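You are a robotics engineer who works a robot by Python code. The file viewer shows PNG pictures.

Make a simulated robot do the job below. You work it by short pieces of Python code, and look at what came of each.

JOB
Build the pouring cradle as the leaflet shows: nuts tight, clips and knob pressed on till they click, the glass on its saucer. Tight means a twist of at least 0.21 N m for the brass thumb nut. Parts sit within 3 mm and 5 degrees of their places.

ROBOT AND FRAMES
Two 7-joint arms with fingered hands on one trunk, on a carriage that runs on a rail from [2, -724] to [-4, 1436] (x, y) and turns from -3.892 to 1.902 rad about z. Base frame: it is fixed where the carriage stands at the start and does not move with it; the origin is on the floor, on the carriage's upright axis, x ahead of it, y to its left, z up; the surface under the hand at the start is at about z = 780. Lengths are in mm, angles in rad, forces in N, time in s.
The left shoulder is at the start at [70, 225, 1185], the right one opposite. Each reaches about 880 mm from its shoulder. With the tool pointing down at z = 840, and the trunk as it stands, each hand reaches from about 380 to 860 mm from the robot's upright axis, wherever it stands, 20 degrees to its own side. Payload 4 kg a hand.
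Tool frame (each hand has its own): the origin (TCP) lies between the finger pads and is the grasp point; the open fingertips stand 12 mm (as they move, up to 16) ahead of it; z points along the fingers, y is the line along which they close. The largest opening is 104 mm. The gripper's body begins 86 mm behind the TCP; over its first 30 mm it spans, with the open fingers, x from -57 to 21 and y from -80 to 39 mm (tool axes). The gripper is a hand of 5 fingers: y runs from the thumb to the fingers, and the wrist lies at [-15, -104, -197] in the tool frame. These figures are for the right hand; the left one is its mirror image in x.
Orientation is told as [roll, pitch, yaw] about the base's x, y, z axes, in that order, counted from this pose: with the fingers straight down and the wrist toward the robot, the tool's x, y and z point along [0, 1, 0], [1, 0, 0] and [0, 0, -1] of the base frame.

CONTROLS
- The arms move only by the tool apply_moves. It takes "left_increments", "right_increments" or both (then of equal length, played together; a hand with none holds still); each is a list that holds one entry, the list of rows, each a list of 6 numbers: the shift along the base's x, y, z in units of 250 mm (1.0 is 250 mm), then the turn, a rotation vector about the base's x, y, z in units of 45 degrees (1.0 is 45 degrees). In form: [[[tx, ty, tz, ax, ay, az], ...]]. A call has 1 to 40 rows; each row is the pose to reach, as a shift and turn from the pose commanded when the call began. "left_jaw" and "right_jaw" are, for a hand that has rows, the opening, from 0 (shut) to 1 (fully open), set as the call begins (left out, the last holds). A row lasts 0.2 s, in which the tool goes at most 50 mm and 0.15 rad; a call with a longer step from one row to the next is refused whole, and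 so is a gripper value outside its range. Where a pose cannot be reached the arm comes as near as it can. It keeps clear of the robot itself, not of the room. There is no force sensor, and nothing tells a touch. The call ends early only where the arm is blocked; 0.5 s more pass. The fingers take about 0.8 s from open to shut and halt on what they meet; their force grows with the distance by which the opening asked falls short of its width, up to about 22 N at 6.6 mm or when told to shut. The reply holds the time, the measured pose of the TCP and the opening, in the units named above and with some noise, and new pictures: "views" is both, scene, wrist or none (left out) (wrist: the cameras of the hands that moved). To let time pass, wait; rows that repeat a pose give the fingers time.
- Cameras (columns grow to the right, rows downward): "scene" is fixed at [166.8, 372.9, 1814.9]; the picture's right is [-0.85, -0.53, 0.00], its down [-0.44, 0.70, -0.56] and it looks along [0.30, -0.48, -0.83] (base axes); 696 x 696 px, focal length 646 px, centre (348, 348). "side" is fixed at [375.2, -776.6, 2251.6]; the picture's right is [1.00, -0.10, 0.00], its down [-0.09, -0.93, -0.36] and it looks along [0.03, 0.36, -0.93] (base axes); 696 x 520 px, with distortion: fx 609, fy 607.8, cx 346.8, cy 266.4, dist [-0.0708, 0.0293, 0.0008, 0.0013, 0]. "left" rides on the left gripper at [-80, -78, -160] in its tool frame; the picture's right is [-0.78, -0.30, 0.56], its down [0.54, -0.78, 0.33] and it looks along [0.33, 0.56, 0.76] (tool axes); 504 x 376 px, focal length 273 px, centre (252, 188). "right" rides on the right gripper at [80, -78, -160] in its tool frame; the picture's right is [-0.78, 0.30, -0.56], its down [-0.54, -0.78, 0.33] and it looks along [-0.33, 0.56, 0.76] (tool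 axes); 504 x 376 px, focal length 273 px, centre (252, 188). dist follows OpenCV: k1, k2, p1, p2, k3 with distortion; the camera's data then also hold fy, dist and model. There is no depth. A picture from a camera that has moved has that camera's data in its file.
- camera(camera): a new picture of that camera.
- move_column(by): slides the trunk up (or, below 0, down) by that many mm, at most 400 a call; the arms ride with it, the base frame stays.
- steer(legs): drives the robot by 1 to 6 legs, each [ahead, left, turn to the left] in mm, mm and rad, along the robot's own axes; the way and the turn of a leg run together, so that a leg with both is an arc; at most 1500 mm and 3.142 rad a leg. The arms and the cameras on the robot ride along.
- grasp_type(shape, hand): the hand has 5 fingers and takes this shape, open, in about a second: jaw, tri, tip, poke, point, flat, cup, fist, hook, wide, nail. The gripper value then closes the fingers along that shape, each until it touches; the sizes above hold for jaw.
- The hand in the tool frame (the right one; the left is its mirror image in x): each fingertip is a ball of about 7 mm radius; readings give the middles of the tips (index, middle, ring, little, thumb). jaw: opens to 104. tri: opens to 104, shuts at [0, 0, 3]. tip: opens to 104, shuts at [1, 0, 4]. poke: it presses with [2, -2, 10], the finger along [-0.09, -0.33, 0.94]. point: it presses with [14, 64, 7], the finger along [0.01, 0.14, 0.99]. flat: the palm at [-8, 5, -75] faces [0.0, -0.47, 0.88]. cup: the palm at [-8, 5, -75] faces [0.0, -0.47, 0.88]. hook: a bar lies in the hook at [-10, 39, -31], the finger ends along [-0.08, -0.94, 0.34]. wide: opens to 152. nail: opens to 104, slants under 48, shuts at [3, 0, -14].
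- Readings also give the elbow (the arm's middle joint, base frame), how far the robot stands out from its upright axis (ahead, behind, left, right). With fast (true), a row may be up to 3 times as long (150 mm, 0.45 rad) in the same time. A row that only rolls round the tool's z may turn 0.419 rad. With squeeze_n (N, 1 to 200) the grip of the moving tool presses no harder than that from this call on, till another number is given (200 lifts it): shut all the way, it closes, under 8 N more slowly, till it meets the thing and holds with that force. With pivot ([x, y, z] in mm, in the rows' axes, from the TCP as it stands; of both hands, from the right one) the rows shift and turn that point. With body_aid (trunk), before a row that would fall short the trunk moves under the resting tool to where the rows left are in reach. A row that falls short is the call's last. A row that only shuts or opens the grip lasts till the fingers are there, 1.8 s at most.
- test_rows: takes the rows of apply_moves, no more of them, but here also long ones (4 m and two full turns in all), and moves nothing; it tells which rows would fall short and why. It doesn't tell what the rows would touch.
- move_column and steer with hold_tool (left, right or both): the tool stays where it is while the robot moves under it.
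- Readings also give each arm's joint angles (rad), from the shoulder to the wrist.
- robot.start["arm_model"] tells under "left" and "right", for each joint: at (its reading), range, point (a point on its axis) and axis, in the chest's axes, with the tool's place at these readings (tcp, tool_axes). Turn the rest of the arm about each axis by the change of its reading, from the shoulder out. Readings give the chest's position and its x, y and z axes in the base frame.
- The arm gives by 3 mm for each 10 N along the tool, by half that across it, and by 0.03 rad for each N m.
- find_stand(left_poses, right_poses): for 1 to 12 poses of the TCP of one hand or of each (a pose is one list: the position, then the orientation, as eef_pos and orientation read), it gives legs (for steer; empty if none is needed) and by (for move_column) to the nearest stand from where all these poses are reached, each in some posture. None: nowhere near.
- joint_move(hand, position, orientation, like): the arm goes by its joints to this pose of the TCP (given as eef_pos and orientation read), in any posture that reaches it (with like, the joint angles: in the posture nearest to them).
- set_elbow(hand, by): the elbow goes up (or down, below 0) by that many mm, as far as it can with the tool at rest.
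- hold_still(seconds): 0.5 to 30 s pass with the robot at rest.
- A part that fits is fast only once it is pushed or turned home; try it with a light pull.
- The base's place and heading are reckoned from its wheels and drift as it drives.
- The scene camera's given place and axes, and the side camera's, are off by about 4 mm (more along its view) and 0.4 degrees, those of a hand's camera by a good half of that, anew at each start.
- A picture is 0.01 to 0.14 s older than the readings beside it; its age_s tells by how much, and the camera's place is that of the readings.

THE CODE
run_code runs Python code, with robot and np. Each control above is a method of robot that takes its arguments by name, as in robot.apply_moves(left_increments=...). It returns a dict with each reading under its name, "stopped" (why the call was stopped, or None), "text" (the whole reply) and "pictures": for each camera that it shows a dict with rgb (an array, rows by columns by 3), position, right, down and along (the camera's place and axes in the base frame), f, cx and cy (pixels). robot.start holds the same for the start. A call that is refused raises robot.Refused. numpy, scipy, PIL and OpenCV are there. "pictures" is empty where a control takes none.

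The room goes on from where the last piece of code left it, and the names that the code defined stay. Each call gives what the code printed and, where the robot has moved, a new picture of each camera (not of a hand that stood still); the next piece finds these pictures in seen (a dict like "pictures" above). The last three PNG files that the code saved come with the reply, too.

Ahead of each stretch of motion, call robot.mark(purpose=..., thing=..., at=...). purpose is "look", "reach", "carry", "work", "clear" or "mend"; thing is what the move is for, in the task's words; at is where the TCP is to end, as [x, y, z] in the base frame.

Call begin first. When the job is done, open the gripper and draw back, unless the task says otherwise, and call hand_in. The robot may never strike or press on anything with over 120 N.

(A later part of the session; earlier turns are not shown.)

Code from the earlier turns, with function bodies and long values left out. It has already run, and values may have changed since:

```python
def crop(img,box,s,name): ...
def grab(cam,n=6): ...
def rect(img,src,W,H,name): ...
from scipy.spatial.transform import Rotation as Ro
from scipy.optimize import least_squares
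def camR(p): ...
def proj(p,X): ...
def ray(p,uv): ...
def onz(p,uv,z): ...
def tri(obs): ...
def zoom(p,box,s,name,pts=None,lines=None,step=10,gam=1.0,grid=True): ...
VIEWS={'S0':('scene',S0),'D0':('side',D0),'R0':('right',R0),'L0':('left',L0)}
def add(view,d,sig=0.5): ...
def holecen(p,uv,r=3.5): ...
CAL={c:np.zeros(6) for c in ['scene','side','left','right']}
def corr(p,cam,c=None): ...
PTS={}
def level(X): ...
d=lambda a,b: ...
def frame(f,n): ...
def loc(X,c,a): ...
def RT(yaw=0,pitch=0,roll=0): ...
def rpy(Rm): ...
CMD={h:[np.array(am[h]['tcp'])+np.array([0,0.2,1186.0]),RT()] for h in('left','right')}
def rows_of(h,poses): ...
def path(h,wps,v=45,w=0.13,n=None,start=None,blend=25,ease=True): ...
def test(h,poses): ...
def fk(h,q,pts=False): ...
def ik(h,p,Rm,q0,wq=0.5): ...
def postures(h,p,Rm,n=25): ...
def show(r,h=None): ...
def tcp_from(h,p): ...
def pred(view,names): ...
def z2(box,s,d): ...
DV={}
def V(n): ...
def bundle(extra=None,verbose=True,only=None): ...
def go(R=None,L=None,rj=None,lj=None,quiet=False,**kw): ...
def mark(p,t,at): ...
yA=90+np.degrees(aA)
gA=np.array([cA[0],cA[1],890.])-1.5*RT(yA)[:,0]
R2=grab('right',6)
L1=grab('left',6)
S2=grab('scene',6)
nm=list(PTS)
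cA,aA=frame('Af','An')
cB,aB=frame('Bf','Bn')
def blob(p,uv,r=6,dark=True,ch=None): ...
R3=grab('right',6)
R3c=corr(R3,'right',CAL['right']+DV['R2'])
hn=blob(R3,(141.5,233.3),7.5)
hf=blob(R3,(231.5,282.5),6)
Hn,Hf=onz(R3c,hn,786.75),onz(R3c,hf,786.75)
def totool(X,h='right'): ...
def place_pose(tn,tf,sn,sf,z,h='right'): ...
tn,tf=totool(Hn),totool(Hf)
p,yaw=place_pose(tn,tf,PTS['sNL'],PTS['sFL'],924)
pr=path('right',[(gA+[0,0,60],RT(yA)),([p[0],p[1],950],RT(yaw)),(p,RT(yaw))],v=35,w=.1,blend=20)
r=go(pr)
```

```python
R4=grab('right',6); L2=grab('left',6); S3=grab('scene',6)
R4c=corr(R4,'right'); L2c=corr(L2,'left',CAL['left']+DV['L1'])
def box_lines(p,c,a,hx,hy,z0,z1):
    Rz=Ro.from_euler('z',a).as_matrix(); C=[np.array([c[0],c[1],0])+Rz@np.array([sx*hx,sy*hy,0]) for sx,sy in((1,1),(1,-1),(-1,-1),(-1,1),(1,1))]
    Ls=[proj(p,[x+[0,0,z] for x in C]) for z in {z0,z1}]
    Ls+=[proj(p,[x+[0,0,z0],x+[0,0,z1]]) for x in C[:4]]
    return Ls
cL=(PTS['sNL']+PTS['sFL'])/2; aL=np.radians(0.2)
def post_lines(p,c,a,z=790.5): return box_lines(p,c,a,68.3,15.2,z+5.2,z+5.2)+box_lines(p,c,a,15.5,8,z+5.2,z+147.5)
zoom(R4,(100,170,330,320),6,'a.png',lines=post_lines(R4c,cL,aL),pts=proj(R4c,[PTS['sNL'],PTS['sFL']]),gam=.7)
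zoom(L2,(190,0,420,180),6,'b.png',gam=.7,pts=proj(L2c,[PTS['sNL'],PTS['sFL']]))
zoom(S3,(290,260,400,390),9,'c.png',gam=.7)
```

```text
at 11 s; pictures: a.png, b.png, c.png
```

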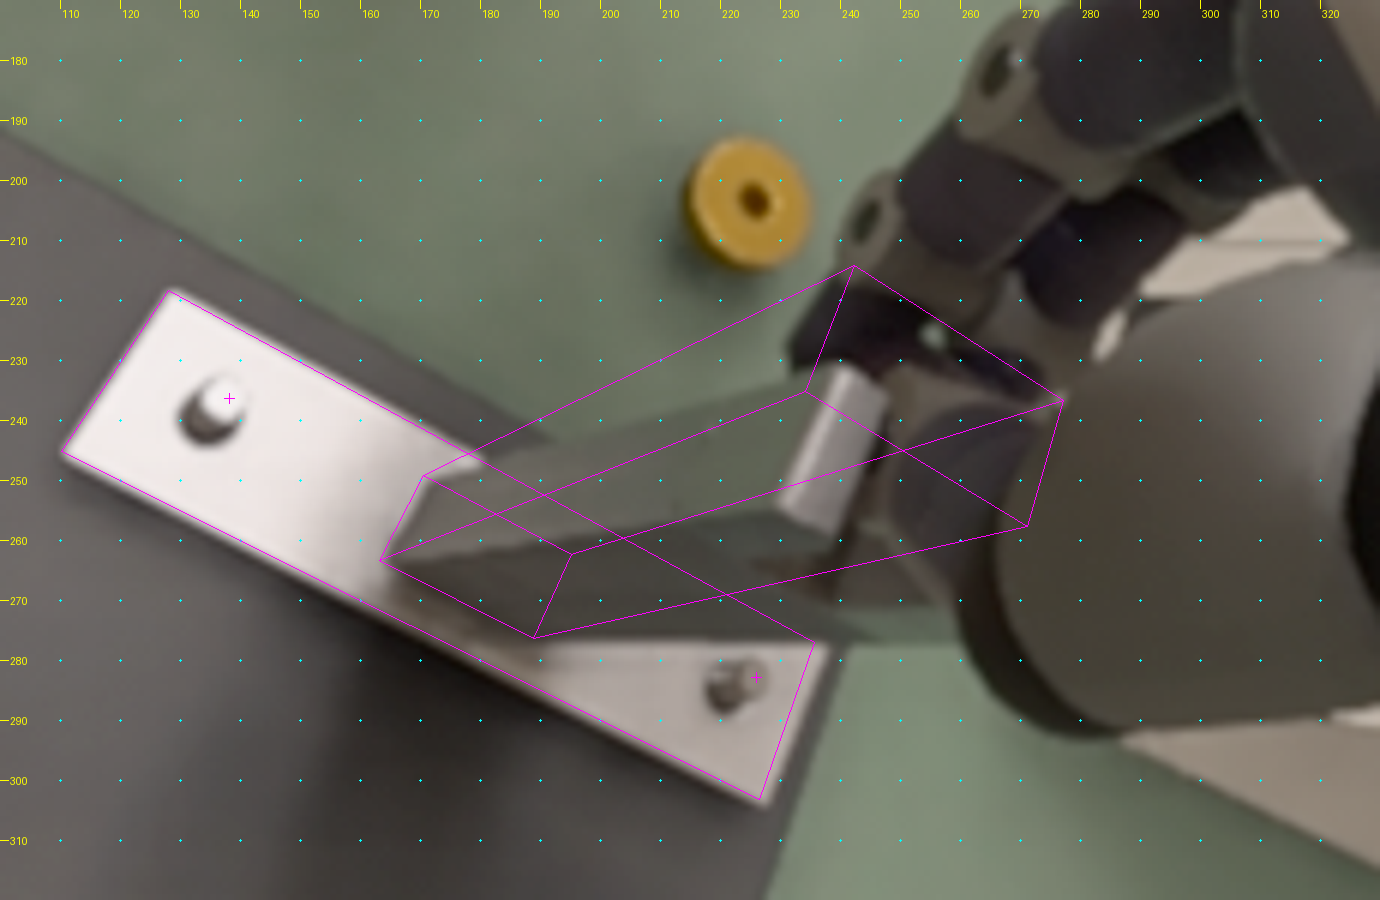

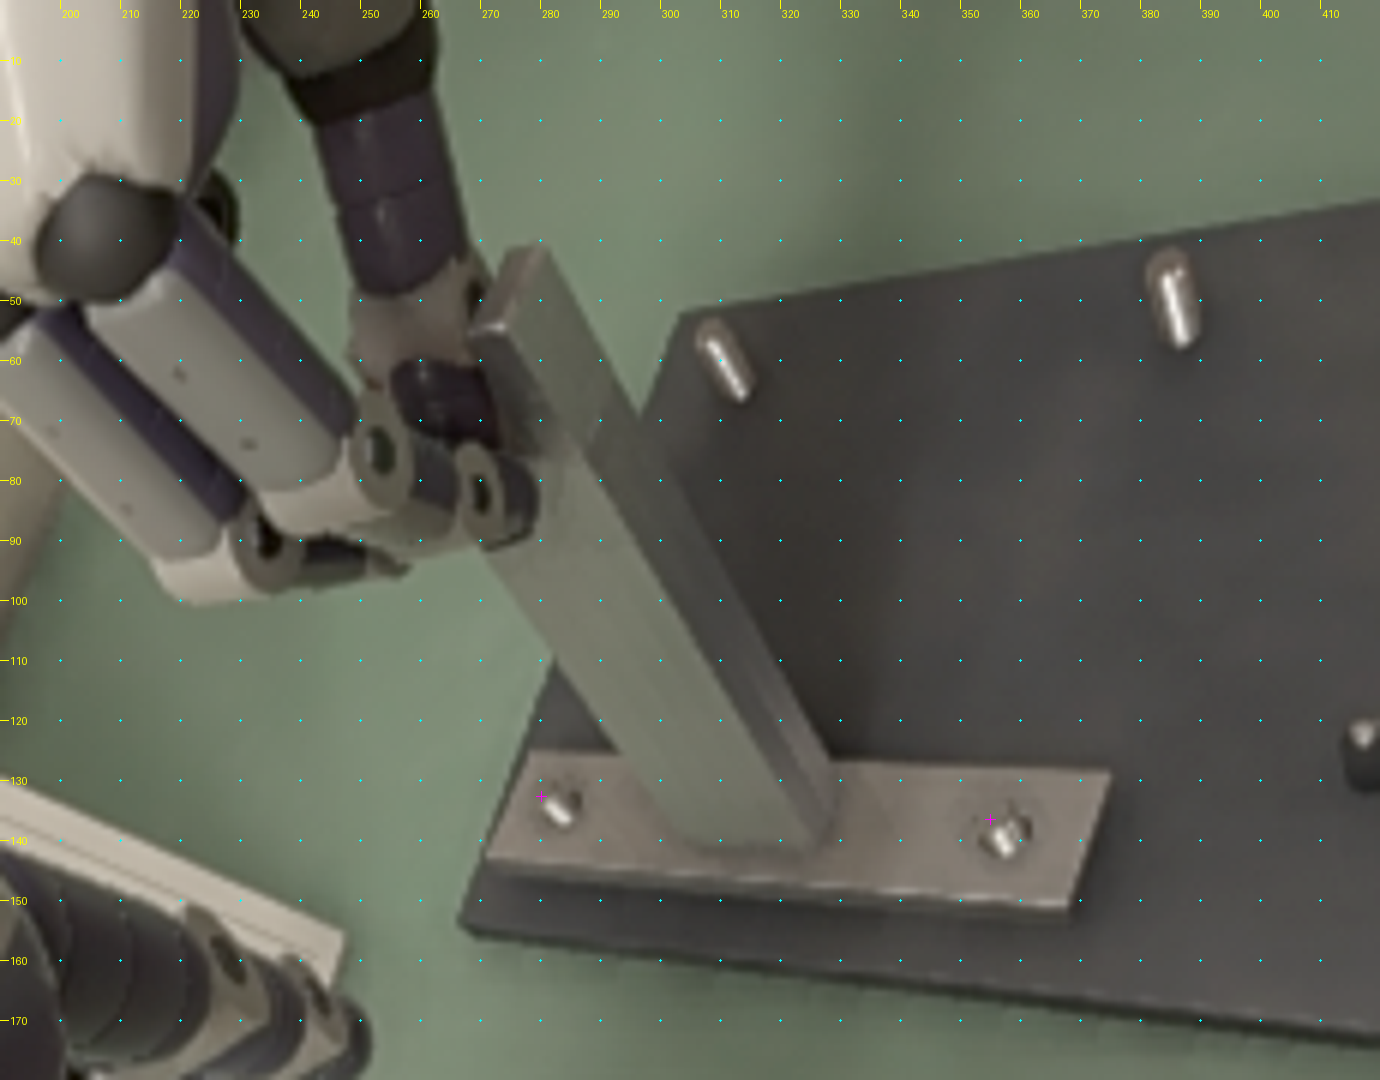

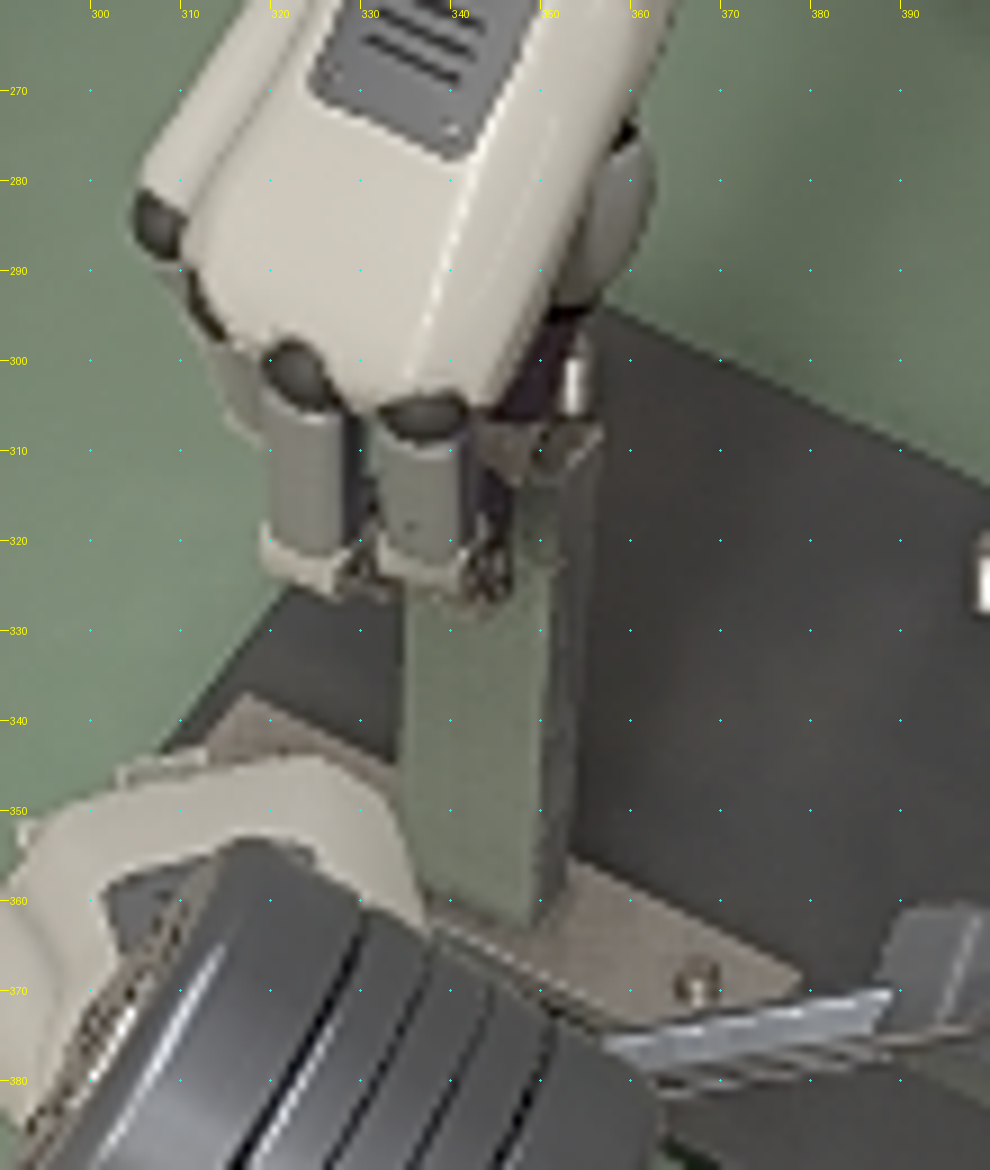

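```python
for a,b in [((128.2,218.2),(367.8,150.8)),((110,245.5),(375,128.3)),((227.5,304.3),(278.3,125)),((238,277.5),(270.7,142.7))]:
    print(tri([(R4c,a),(L2c,b)]))
print('prong',tri([(R4c,(240,231)),(L2c,(273.5,54.5))]),tri([(R4c,(230,254.5)),(L2c,(281,41.5))]))
mark('clear','first post',CMD['right'][0])
r=go([CMD['right']]*2,rj=0.2); print(r['right_fingertips'])
r=go([CMD['right']]*2,rj=0.45); print(r['right_fingertips'])
R5=grab('right',4); L3=grab('left',4)
R5c=corr(R5,'right'); L3c=corr(L3,'left',CAL['left']+DV['L1'])
zoom(R5,(100,170,330,320),6,'a.png',lines=post_lines(R5c,cL,aL),pts=proj(R5c,[PTS['sNL'],PTS['sFL']]),gam=.7)
zoom(L3,(190,0,420,180),6,'b.png',gam=.7,lines=post_lines(L3c,cL,aL),pts=proj(L3c,[PTS['sNL'],PTS['sFL']]))
```

```text
(array([ 450.51, -167.81,  803.42]), [array([0.3, 0. ]), array([ 0.2, -0. ])])
(array([ 450.74, -197.36,  801.3 ]), [array([0.4, 0. ]), array([ 0.4, -0.1])])
(array([ 586.17, -197.22,  801.11]), [array([0.2, 0. ]), array([0.2, 0. ])])
(array([ 585.82, -167.05,  804.11]), [array([0.1, 0. ]), array([0., 0.])])
prong (array([ 503.76, -186.69,  943.41]), [array([0.2, 0. ]), array([0.1, 0. ])]) (array([ 503.85, -202.2 ,  940.99]), [array([-0.4, -0. ]), array([-0.3,  0. ])])
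t 12.7 stopped None chest [-1.2, 1.8, 1183.7]
right [ 519.8 -176.5  927.1] d [-0.99  3.47  3.1 ] drot [-0.06 -0.34  0.02] w 23.5 q [1.178, 0.894, -1.203, 1.672, -1.309, 1.23, 2.22]
[[8.0, 17.1, 4.4], [-9.0, 17.9, 3.7], [-25.3, -7.0, -55.8], [-36.1, -8.4, -62.1], [0.8, -19.8, 3.5]]
t 14.0 stopped None chest [-1.5, 3.0, 1183.0]
right [ 519.5 -171.6  927.8] d [-1.29  8.37  3.8 ] drot [ 0.29 -0.17 -0.04] w 57.4 q [1.178, 0.89, -1.201, 1.674, -1.304, 1.225, 2.222]
[[9.1, 29.8, 3.3], [-9.0, 30.2, 4.5], [-25.3, -7.0, -55.8], [-36.1, -8.4, -62.1], [0.7, -29.1, 1.7]]
at 16 s; pictures: scene, right, side, a.png, b.png
```

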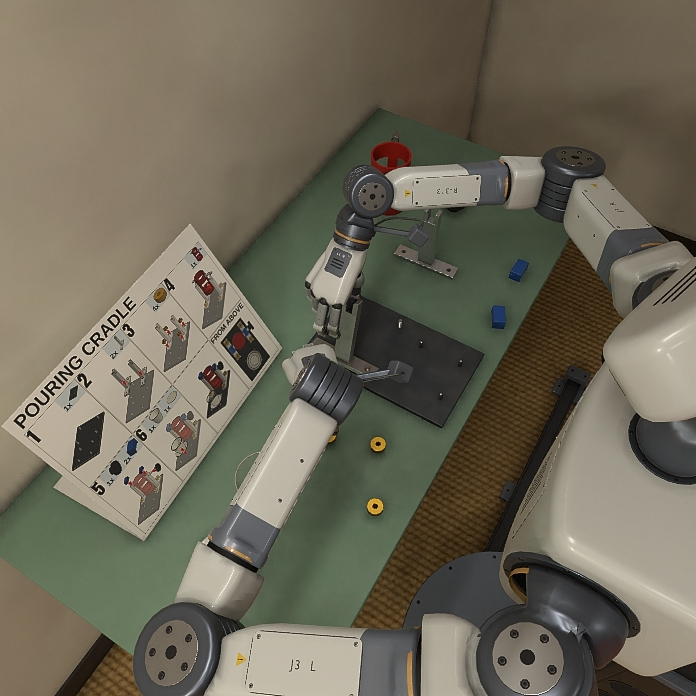

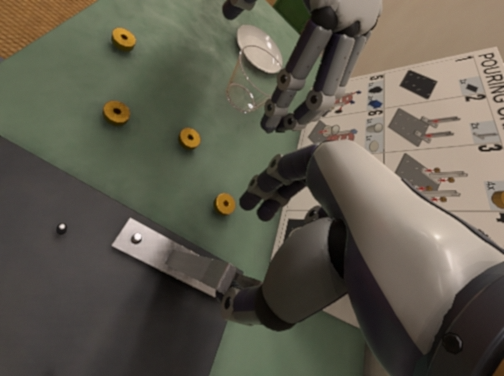

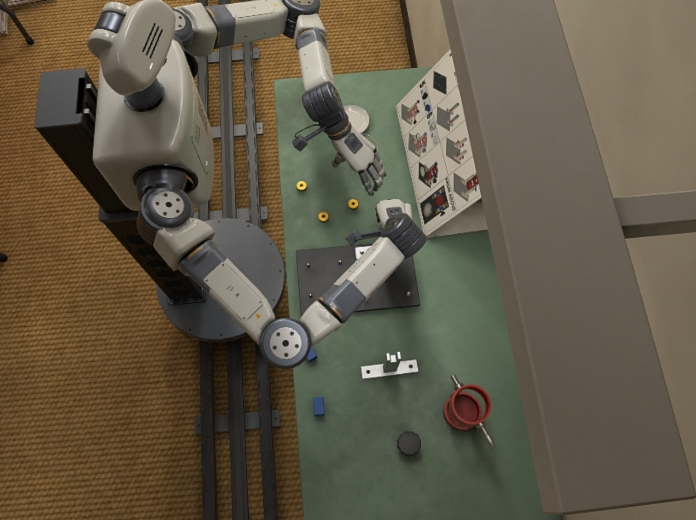

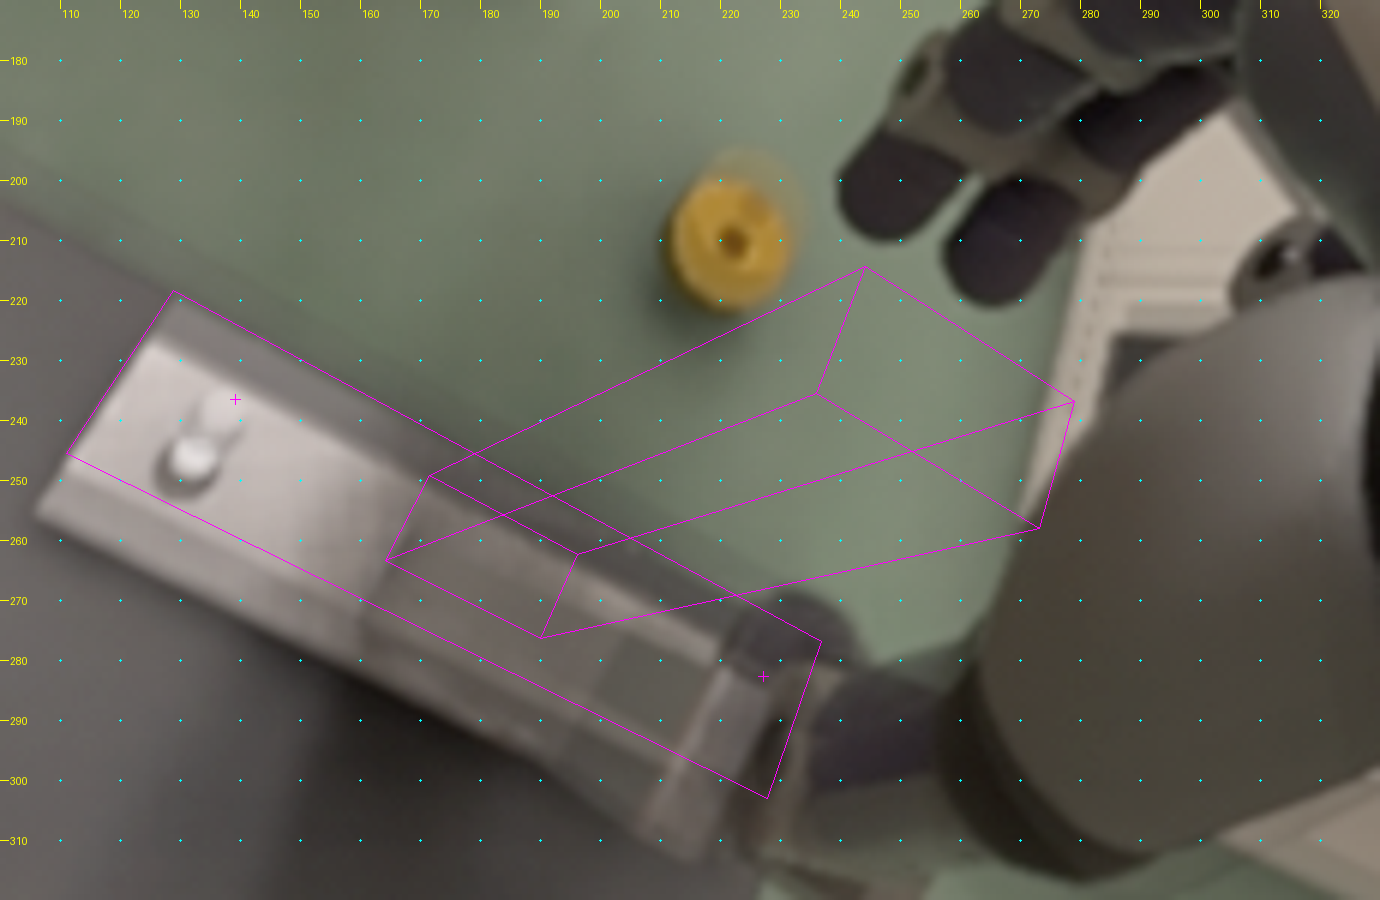

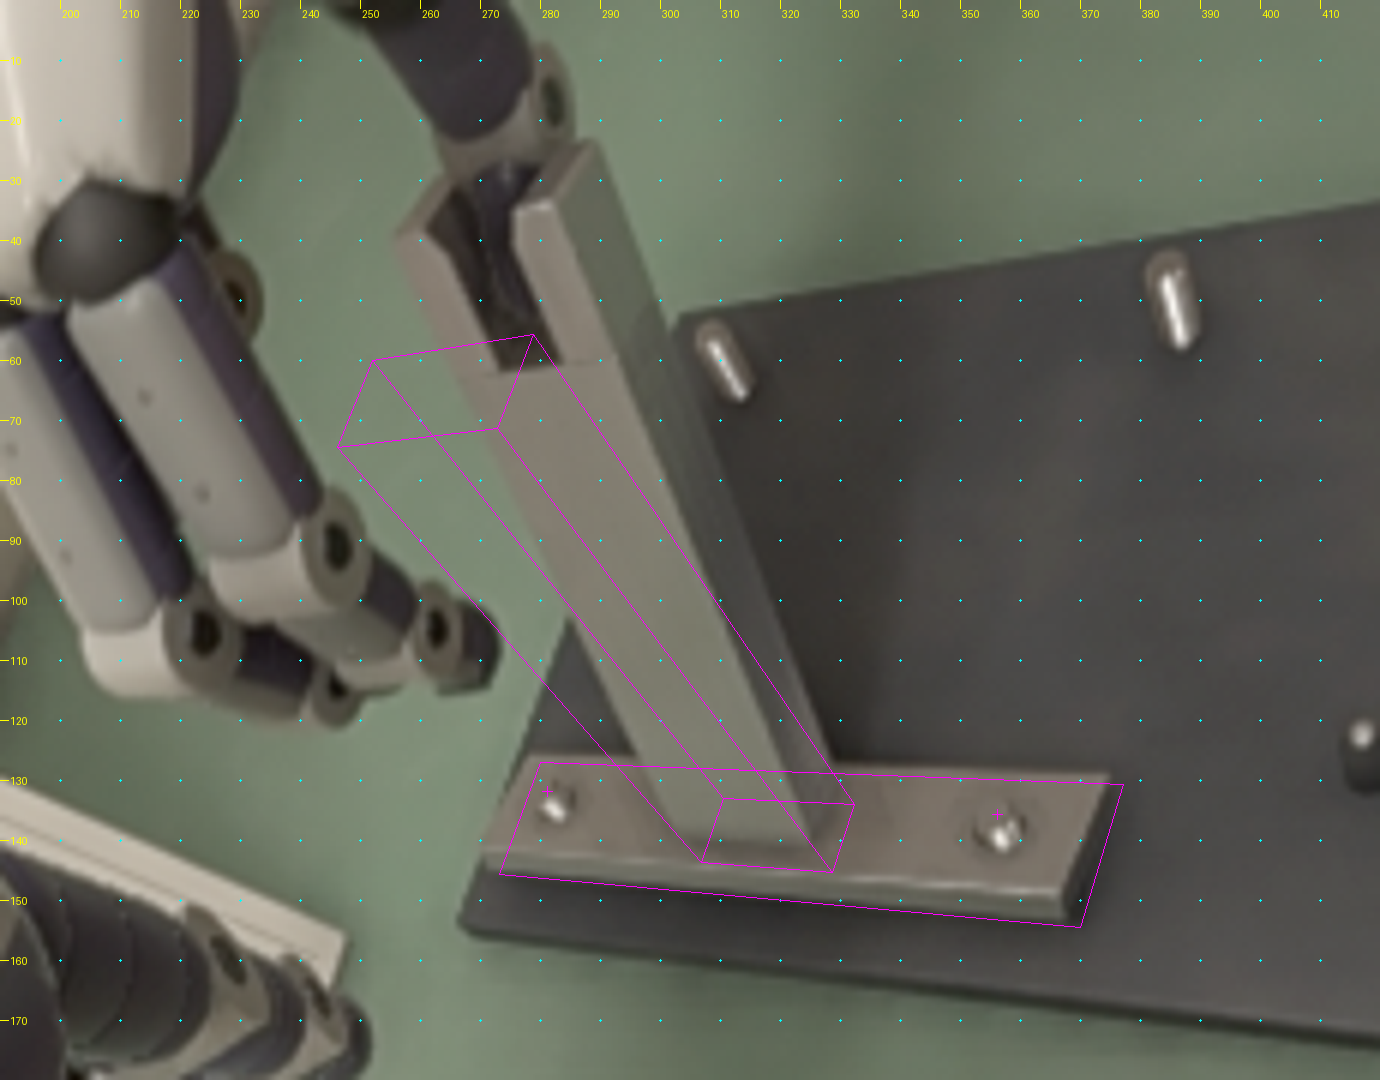

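```python
r=robot.hold_still(seconds=0.5); show(r); print(r['right_fingertips'],r['robot x, y, heading'])
R5=grab('right',4); L3=grab('left',4); S3=grab('scene',4)
R5c=corr(R5,'right'); L3c=corr(L3,'left',CAL['left']+DV['L1'])
print(tcp_from('right',R5)[0],np.degrees(rpy(tcp_from('right',R5)[1])))
zoom(R5,(100,190,300,340),7,'a.png',pts=proj(R5c,[PTS['sNL'],PTS['sFL'],PTS['n1']]),gam=.6)
zoom(L3,(200,0,400,170),7,'b.png',gam=.6,pts=proj(L3c,[PTS['sNL'],PTS['sFL']]))
zoom(S3,(290,260,400,390),9,'c.png',gam=.7)
```

```text
t 16.1 stopped None chest [0.5, 1.1, 1182.2]
left [460.9 -33.5 934.3] d [ 0.9  0.5 -0.7] drot [-0.08  0.08  0.02] w 103.6 q [1.199, 0.478, -1.342, 2.059, 0.869, -1.283, 0.754]
right [ 519.2 -180.   924.3] d [-1.59 -0.03  0.3 ] drot [-0.11 -0.12 -0.09] w 47.4 q [1.175, 0.897, -1.203, 1.667, -1.306, 1.23, 2.213]
[[9.1, 29.8, 3.3], [-9.7, 31.1, 4.1], [-25.3, -7.0, -55.8], [-36.1, -8.4, -62.1], [0.2, -30.4, 1.8]] [1.4, 3.0, 0.001]
[ 519.64 -181.88  924.79] [-0.13  0.24 90.22]
at 16 s; pictures: scene, right, side, a.png, b.png, c.png
```

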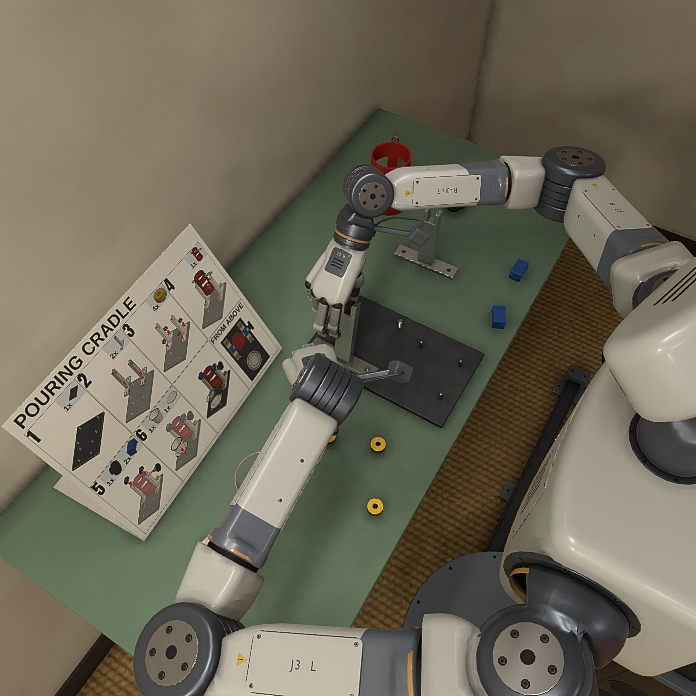

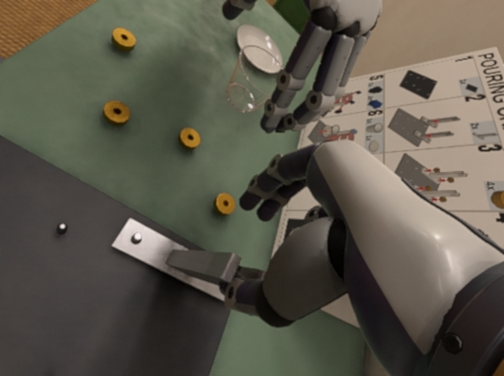

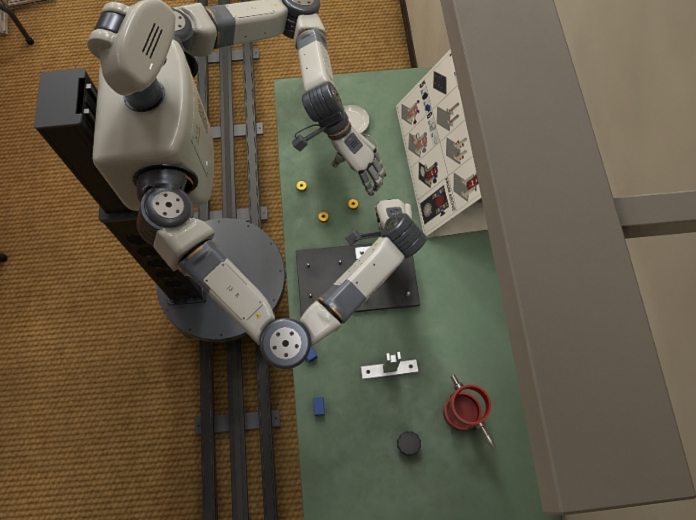

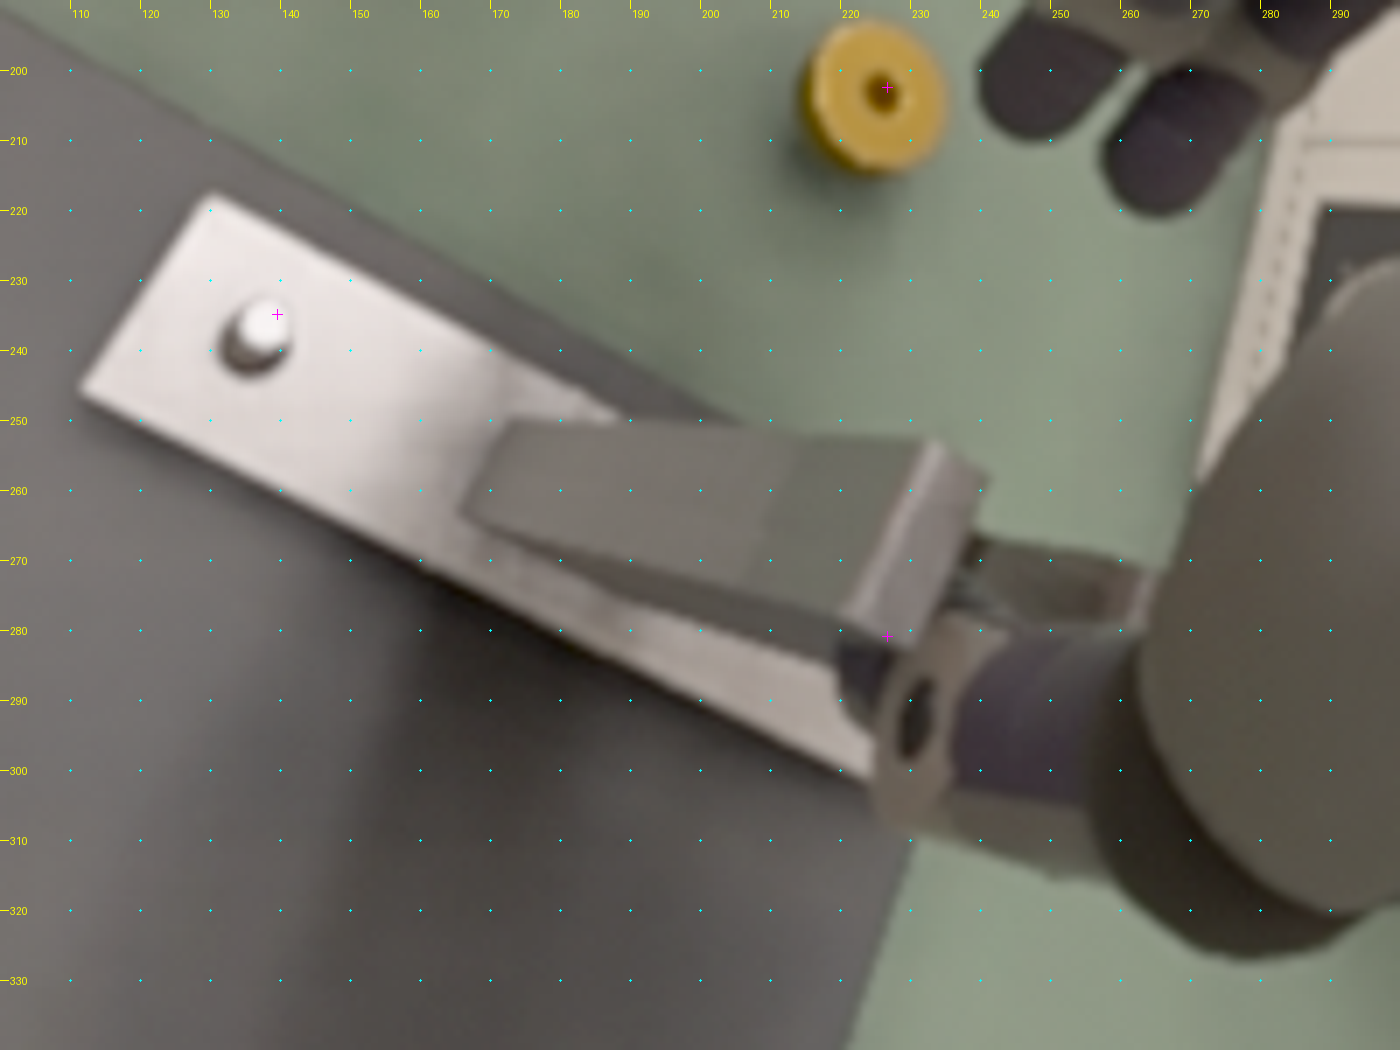

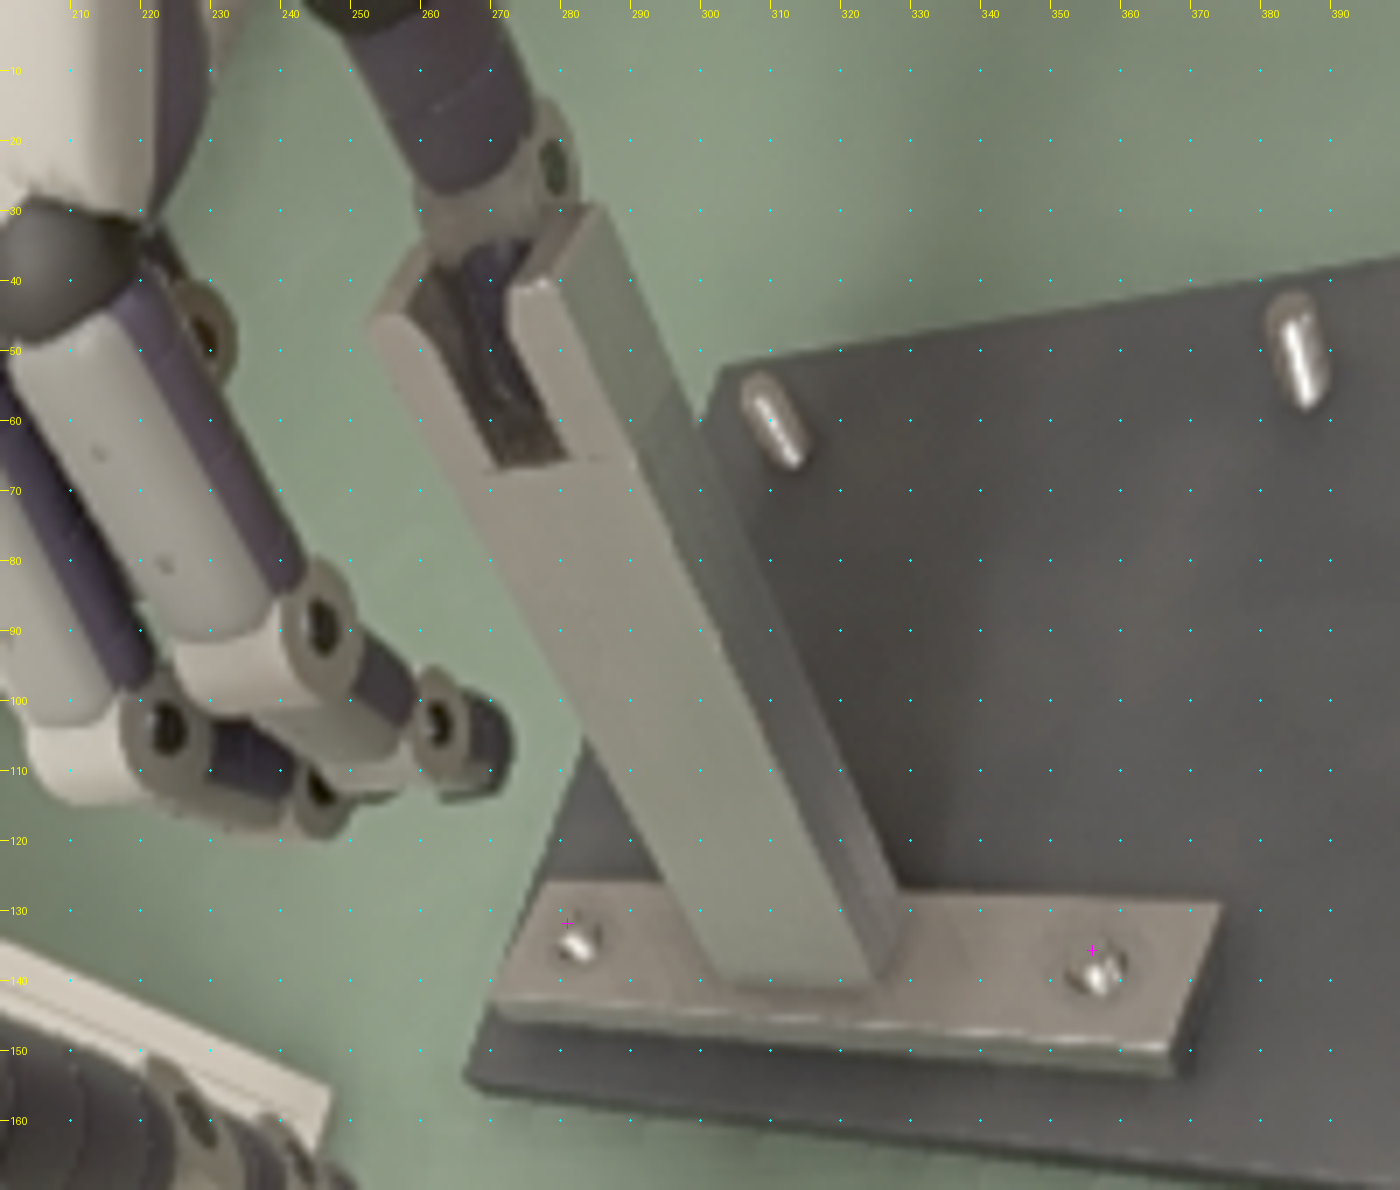

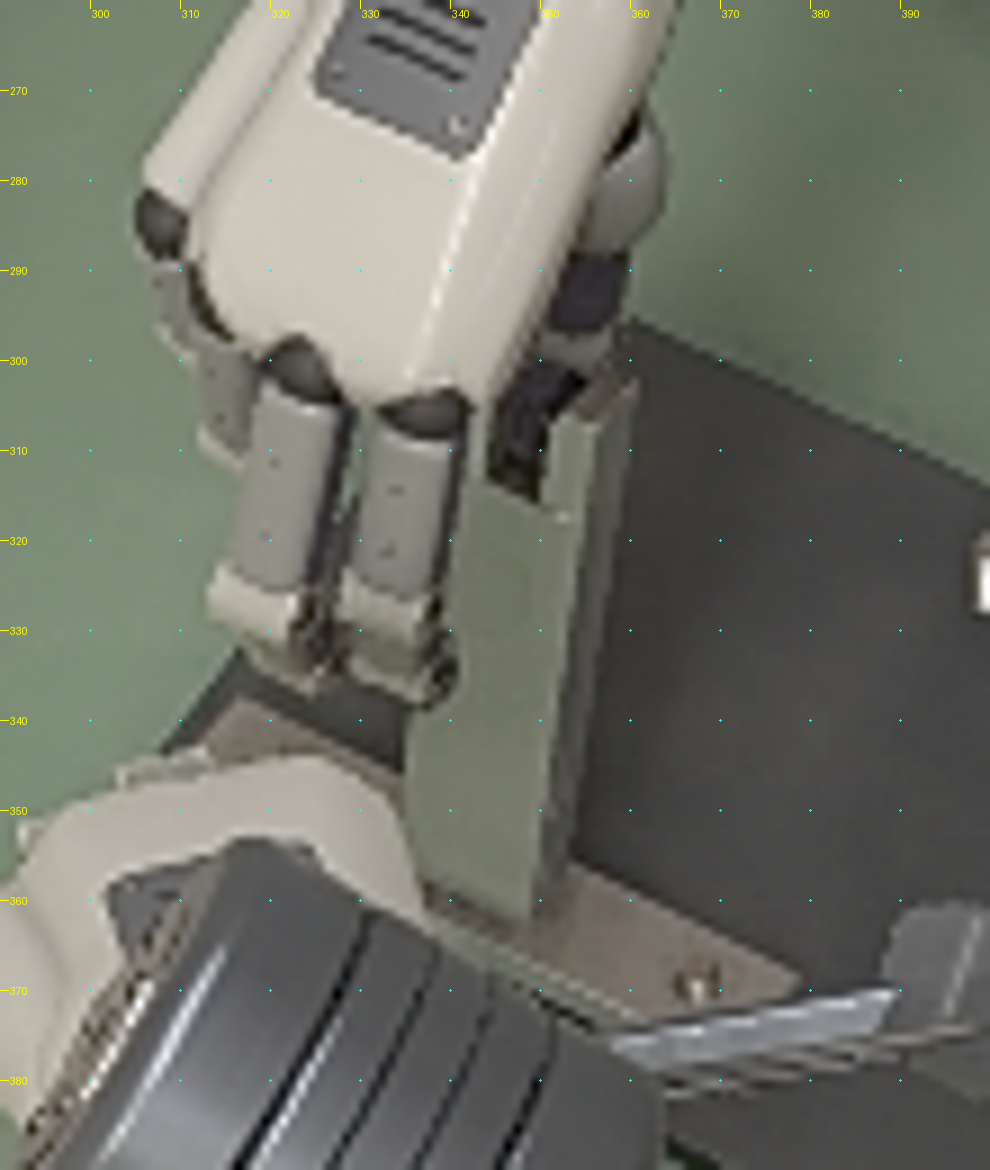

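```python
a=tri([(R5c,(233.5,252.8)),(L3c,(278,40.5))]); b=tri([(R5c,(221,278.5)),(L3c,(286,29))]); print(a,b)
p0=CMD['right'][0].copy(); Rm=CMD['right'][1]
tgt=p0+[-1,19,-5]
mark('mend','first post',tgt)
r=go(path('right',[(tgt,Rm)],n=5)); print(r['right_fingertips'])
def look2(boxR=(100,170,300,340),boxL=(200,0,400,170),c=None,a=None):
    global Rr,Ll,Rc,Lc
    Rr=grab('right',3); Ll=grab('left',3); Rc=corr(Rr,'right'); Lc=corr(Ll,'left',CAL['left']+DV['L1'])
    zoom(Rr,boxR,6,'a.png',lines=post_lines(Rc,cL if c is None else c,aL if a is None else a),gam=.6)
    zoom(Ll,boxL,6,'b.png',lines=post_lines(Lc,cL if c is None else c,aL if a is None else a),gam=.6)
look2()
```

```text
(array([ 505.99, -201.6 ,  942.1 ]), [array([1.3, 0. ]), array([ 0.9, -0. ])]) (array([ 505.96, -217.36,  938.22]), [array([1.1, 0. ]), array([ 0.7, -0. ])])
t 17.8 stopped None chest [-1.8, 0.4, 1183.2]
right [ 519.3 -160.8  924.9] d [-0.49  0.17  5.9 ] drot [-0.34 -0.4  -0.15] w 46.6 q [1.183, 0.86, -1.215, 1.681, -1.339, 1.215, 2.262]
[[9.1, 29.8, 3.3], [-9.7, 31.1, 4.1], [-25.3, -7.0, -55.8], [-36.1, -8.4, -62.1], [-1.4, -31.1, 2.8]]
at 18 s; pictures: scene, right, side, a.png, b.png
```

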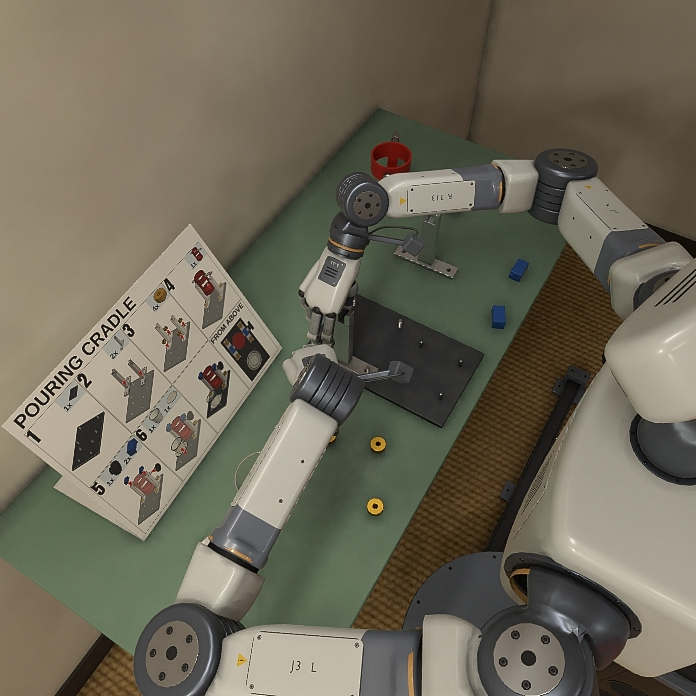

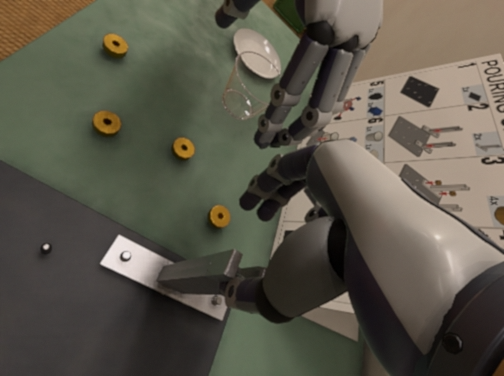

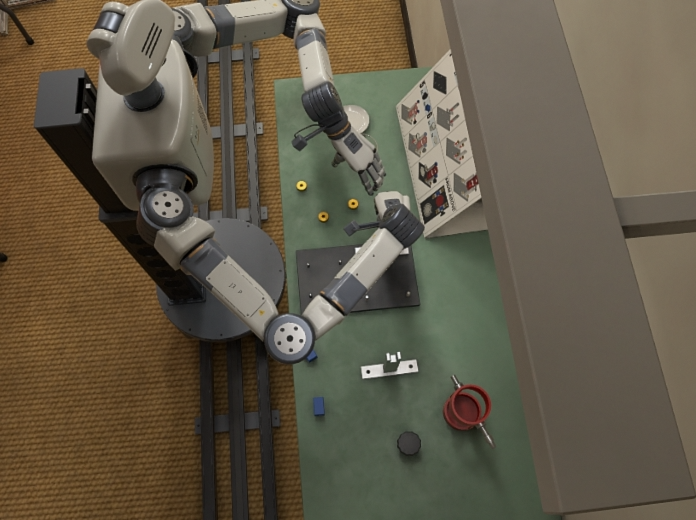

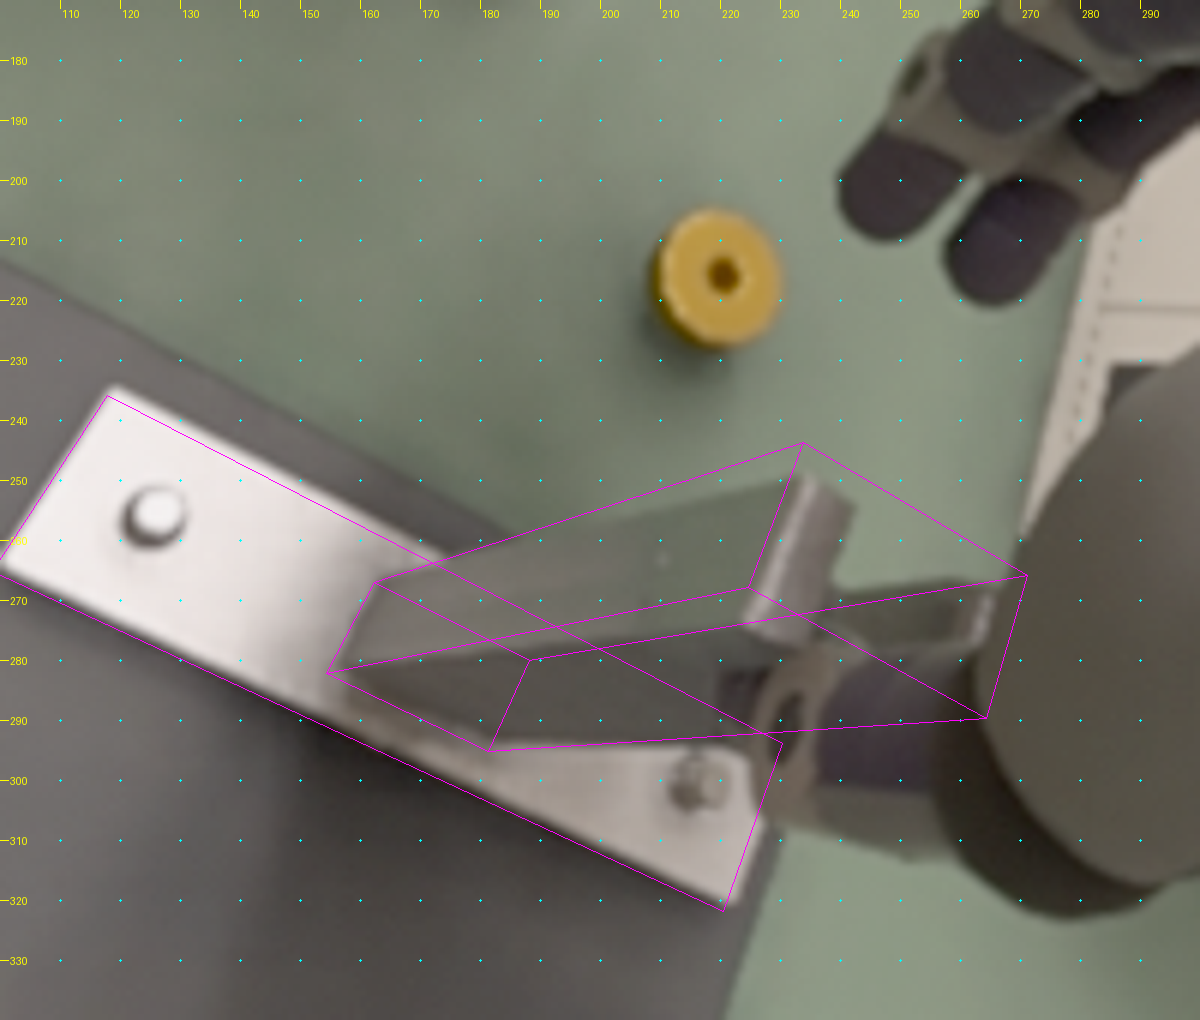

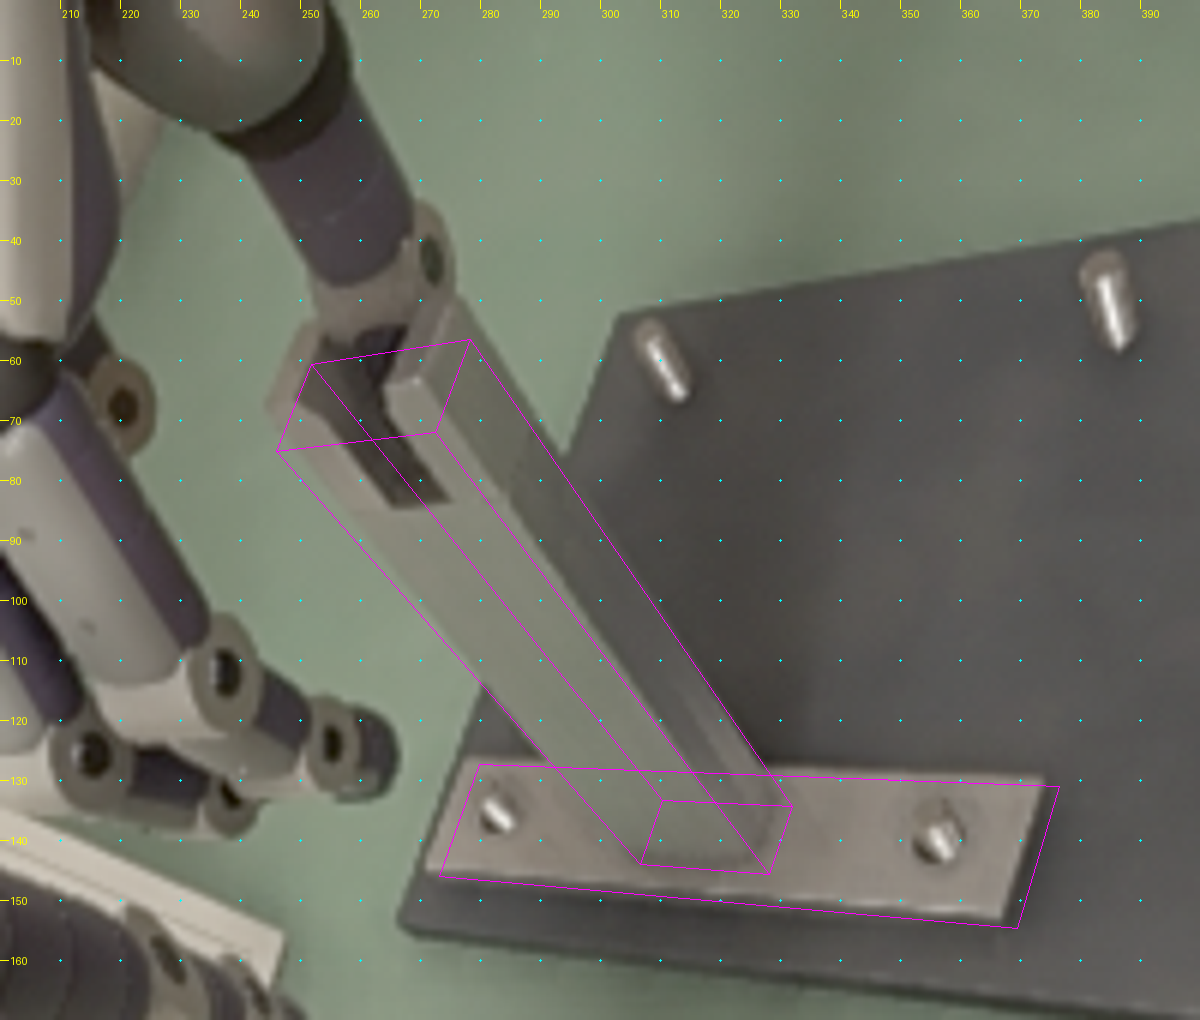

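```python
def refine(p,cam,obs,sv=(1.0,1.0,1.0,.2,.2,.2),sig=0.35,verbose=True):
    X=np.array([PTS[k] if isinstance(k,str) else k for k,_ in obs]); U=np.array([u for _,u in obs])
    def f(e): return np.r_[((proj(corr(p,cam,CAL[cam]+e),X)-U)/sig).ravel(),e/np.array(sv)]
    s=least_squares(f,np.zeros(6))
    if verbose: print('refine',cam,s.x,'res',np.abs(s.fun[:-6]).max()*sig)
    return corr(p,cam,CAL[cam]+s.x)
def auto(p,cam,names,rad=None):
    q=corr(p,cam); out=[]
    for n in names:
        u=proj(q,PTS[n])[0]; mm=np.linalg.norm(PTS[n]-q['position'])/q['f']
        if n[0]=='n': uv=blob(p,u,8.0/mm,True,0)
        else: uv=blob(p,u,5.5/mm,False)
        out.append((n,uv))
    return out
oR=auto(Rr,'right',['n1','n2','n3','n4','pFL']); oL=auto(Ll,'left',['n1','n2','n3','pFL','pFR'])
Rc=refine(Rr,'right',oR); Lc=refine(Ll,'left',oL+[('cFL',(266,153.8)),('cFR',(303,52.2))])
for a,b in [((119,234),(367,153.3)),((99.3,264),(374,129.3)),((222.3,321.3),(277.5,126.2)),((234.5,249),(269.5,63.3)),((224,274),(276.5,49.5))]:
    print(tri([(Rc,a),(Lc,b)]))
zoom(Ll,(260,110,385,170),11,'a.png',gam=.6)
zoom(R2,(0,180,160,360),7,'b.png',gam=.6)
zoom(L1,(295,0,400,70),11,'c.png',gam=.6)
```

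```text
refine right [ 0.57  0.61  0.01  0.04 -0.07  0.02] res 0.24117429560686077
refine left [ 0.56  0.18 -0.09  0.07 -0.06  0.  ] res 0.23626076524266185
(array([ 451.49, -164.89,  799.51]), [array([-0.1, -0. ]), array([-0.1,  0. ])])
(array([ 451.79, -195.65,  799.19]), [array([0.1, 0. ]), array([ 0.1, -0. ])])
(array([ 588.75, -195.08,  798.53]), [array([-0.1,  0. ]), array([-0.1,  0. ])])
(array([ 504.33, -177.45,  942.58]), [array([0.6, 0. ]), array([ 0.4, -0. ])])
(array([ 504.4 , -193.05,  940.85]), [array([0.3, 0. ]), array([ 0.2, -0. ])])
at 18 s; pictures: a.png, b.png, c.png
```

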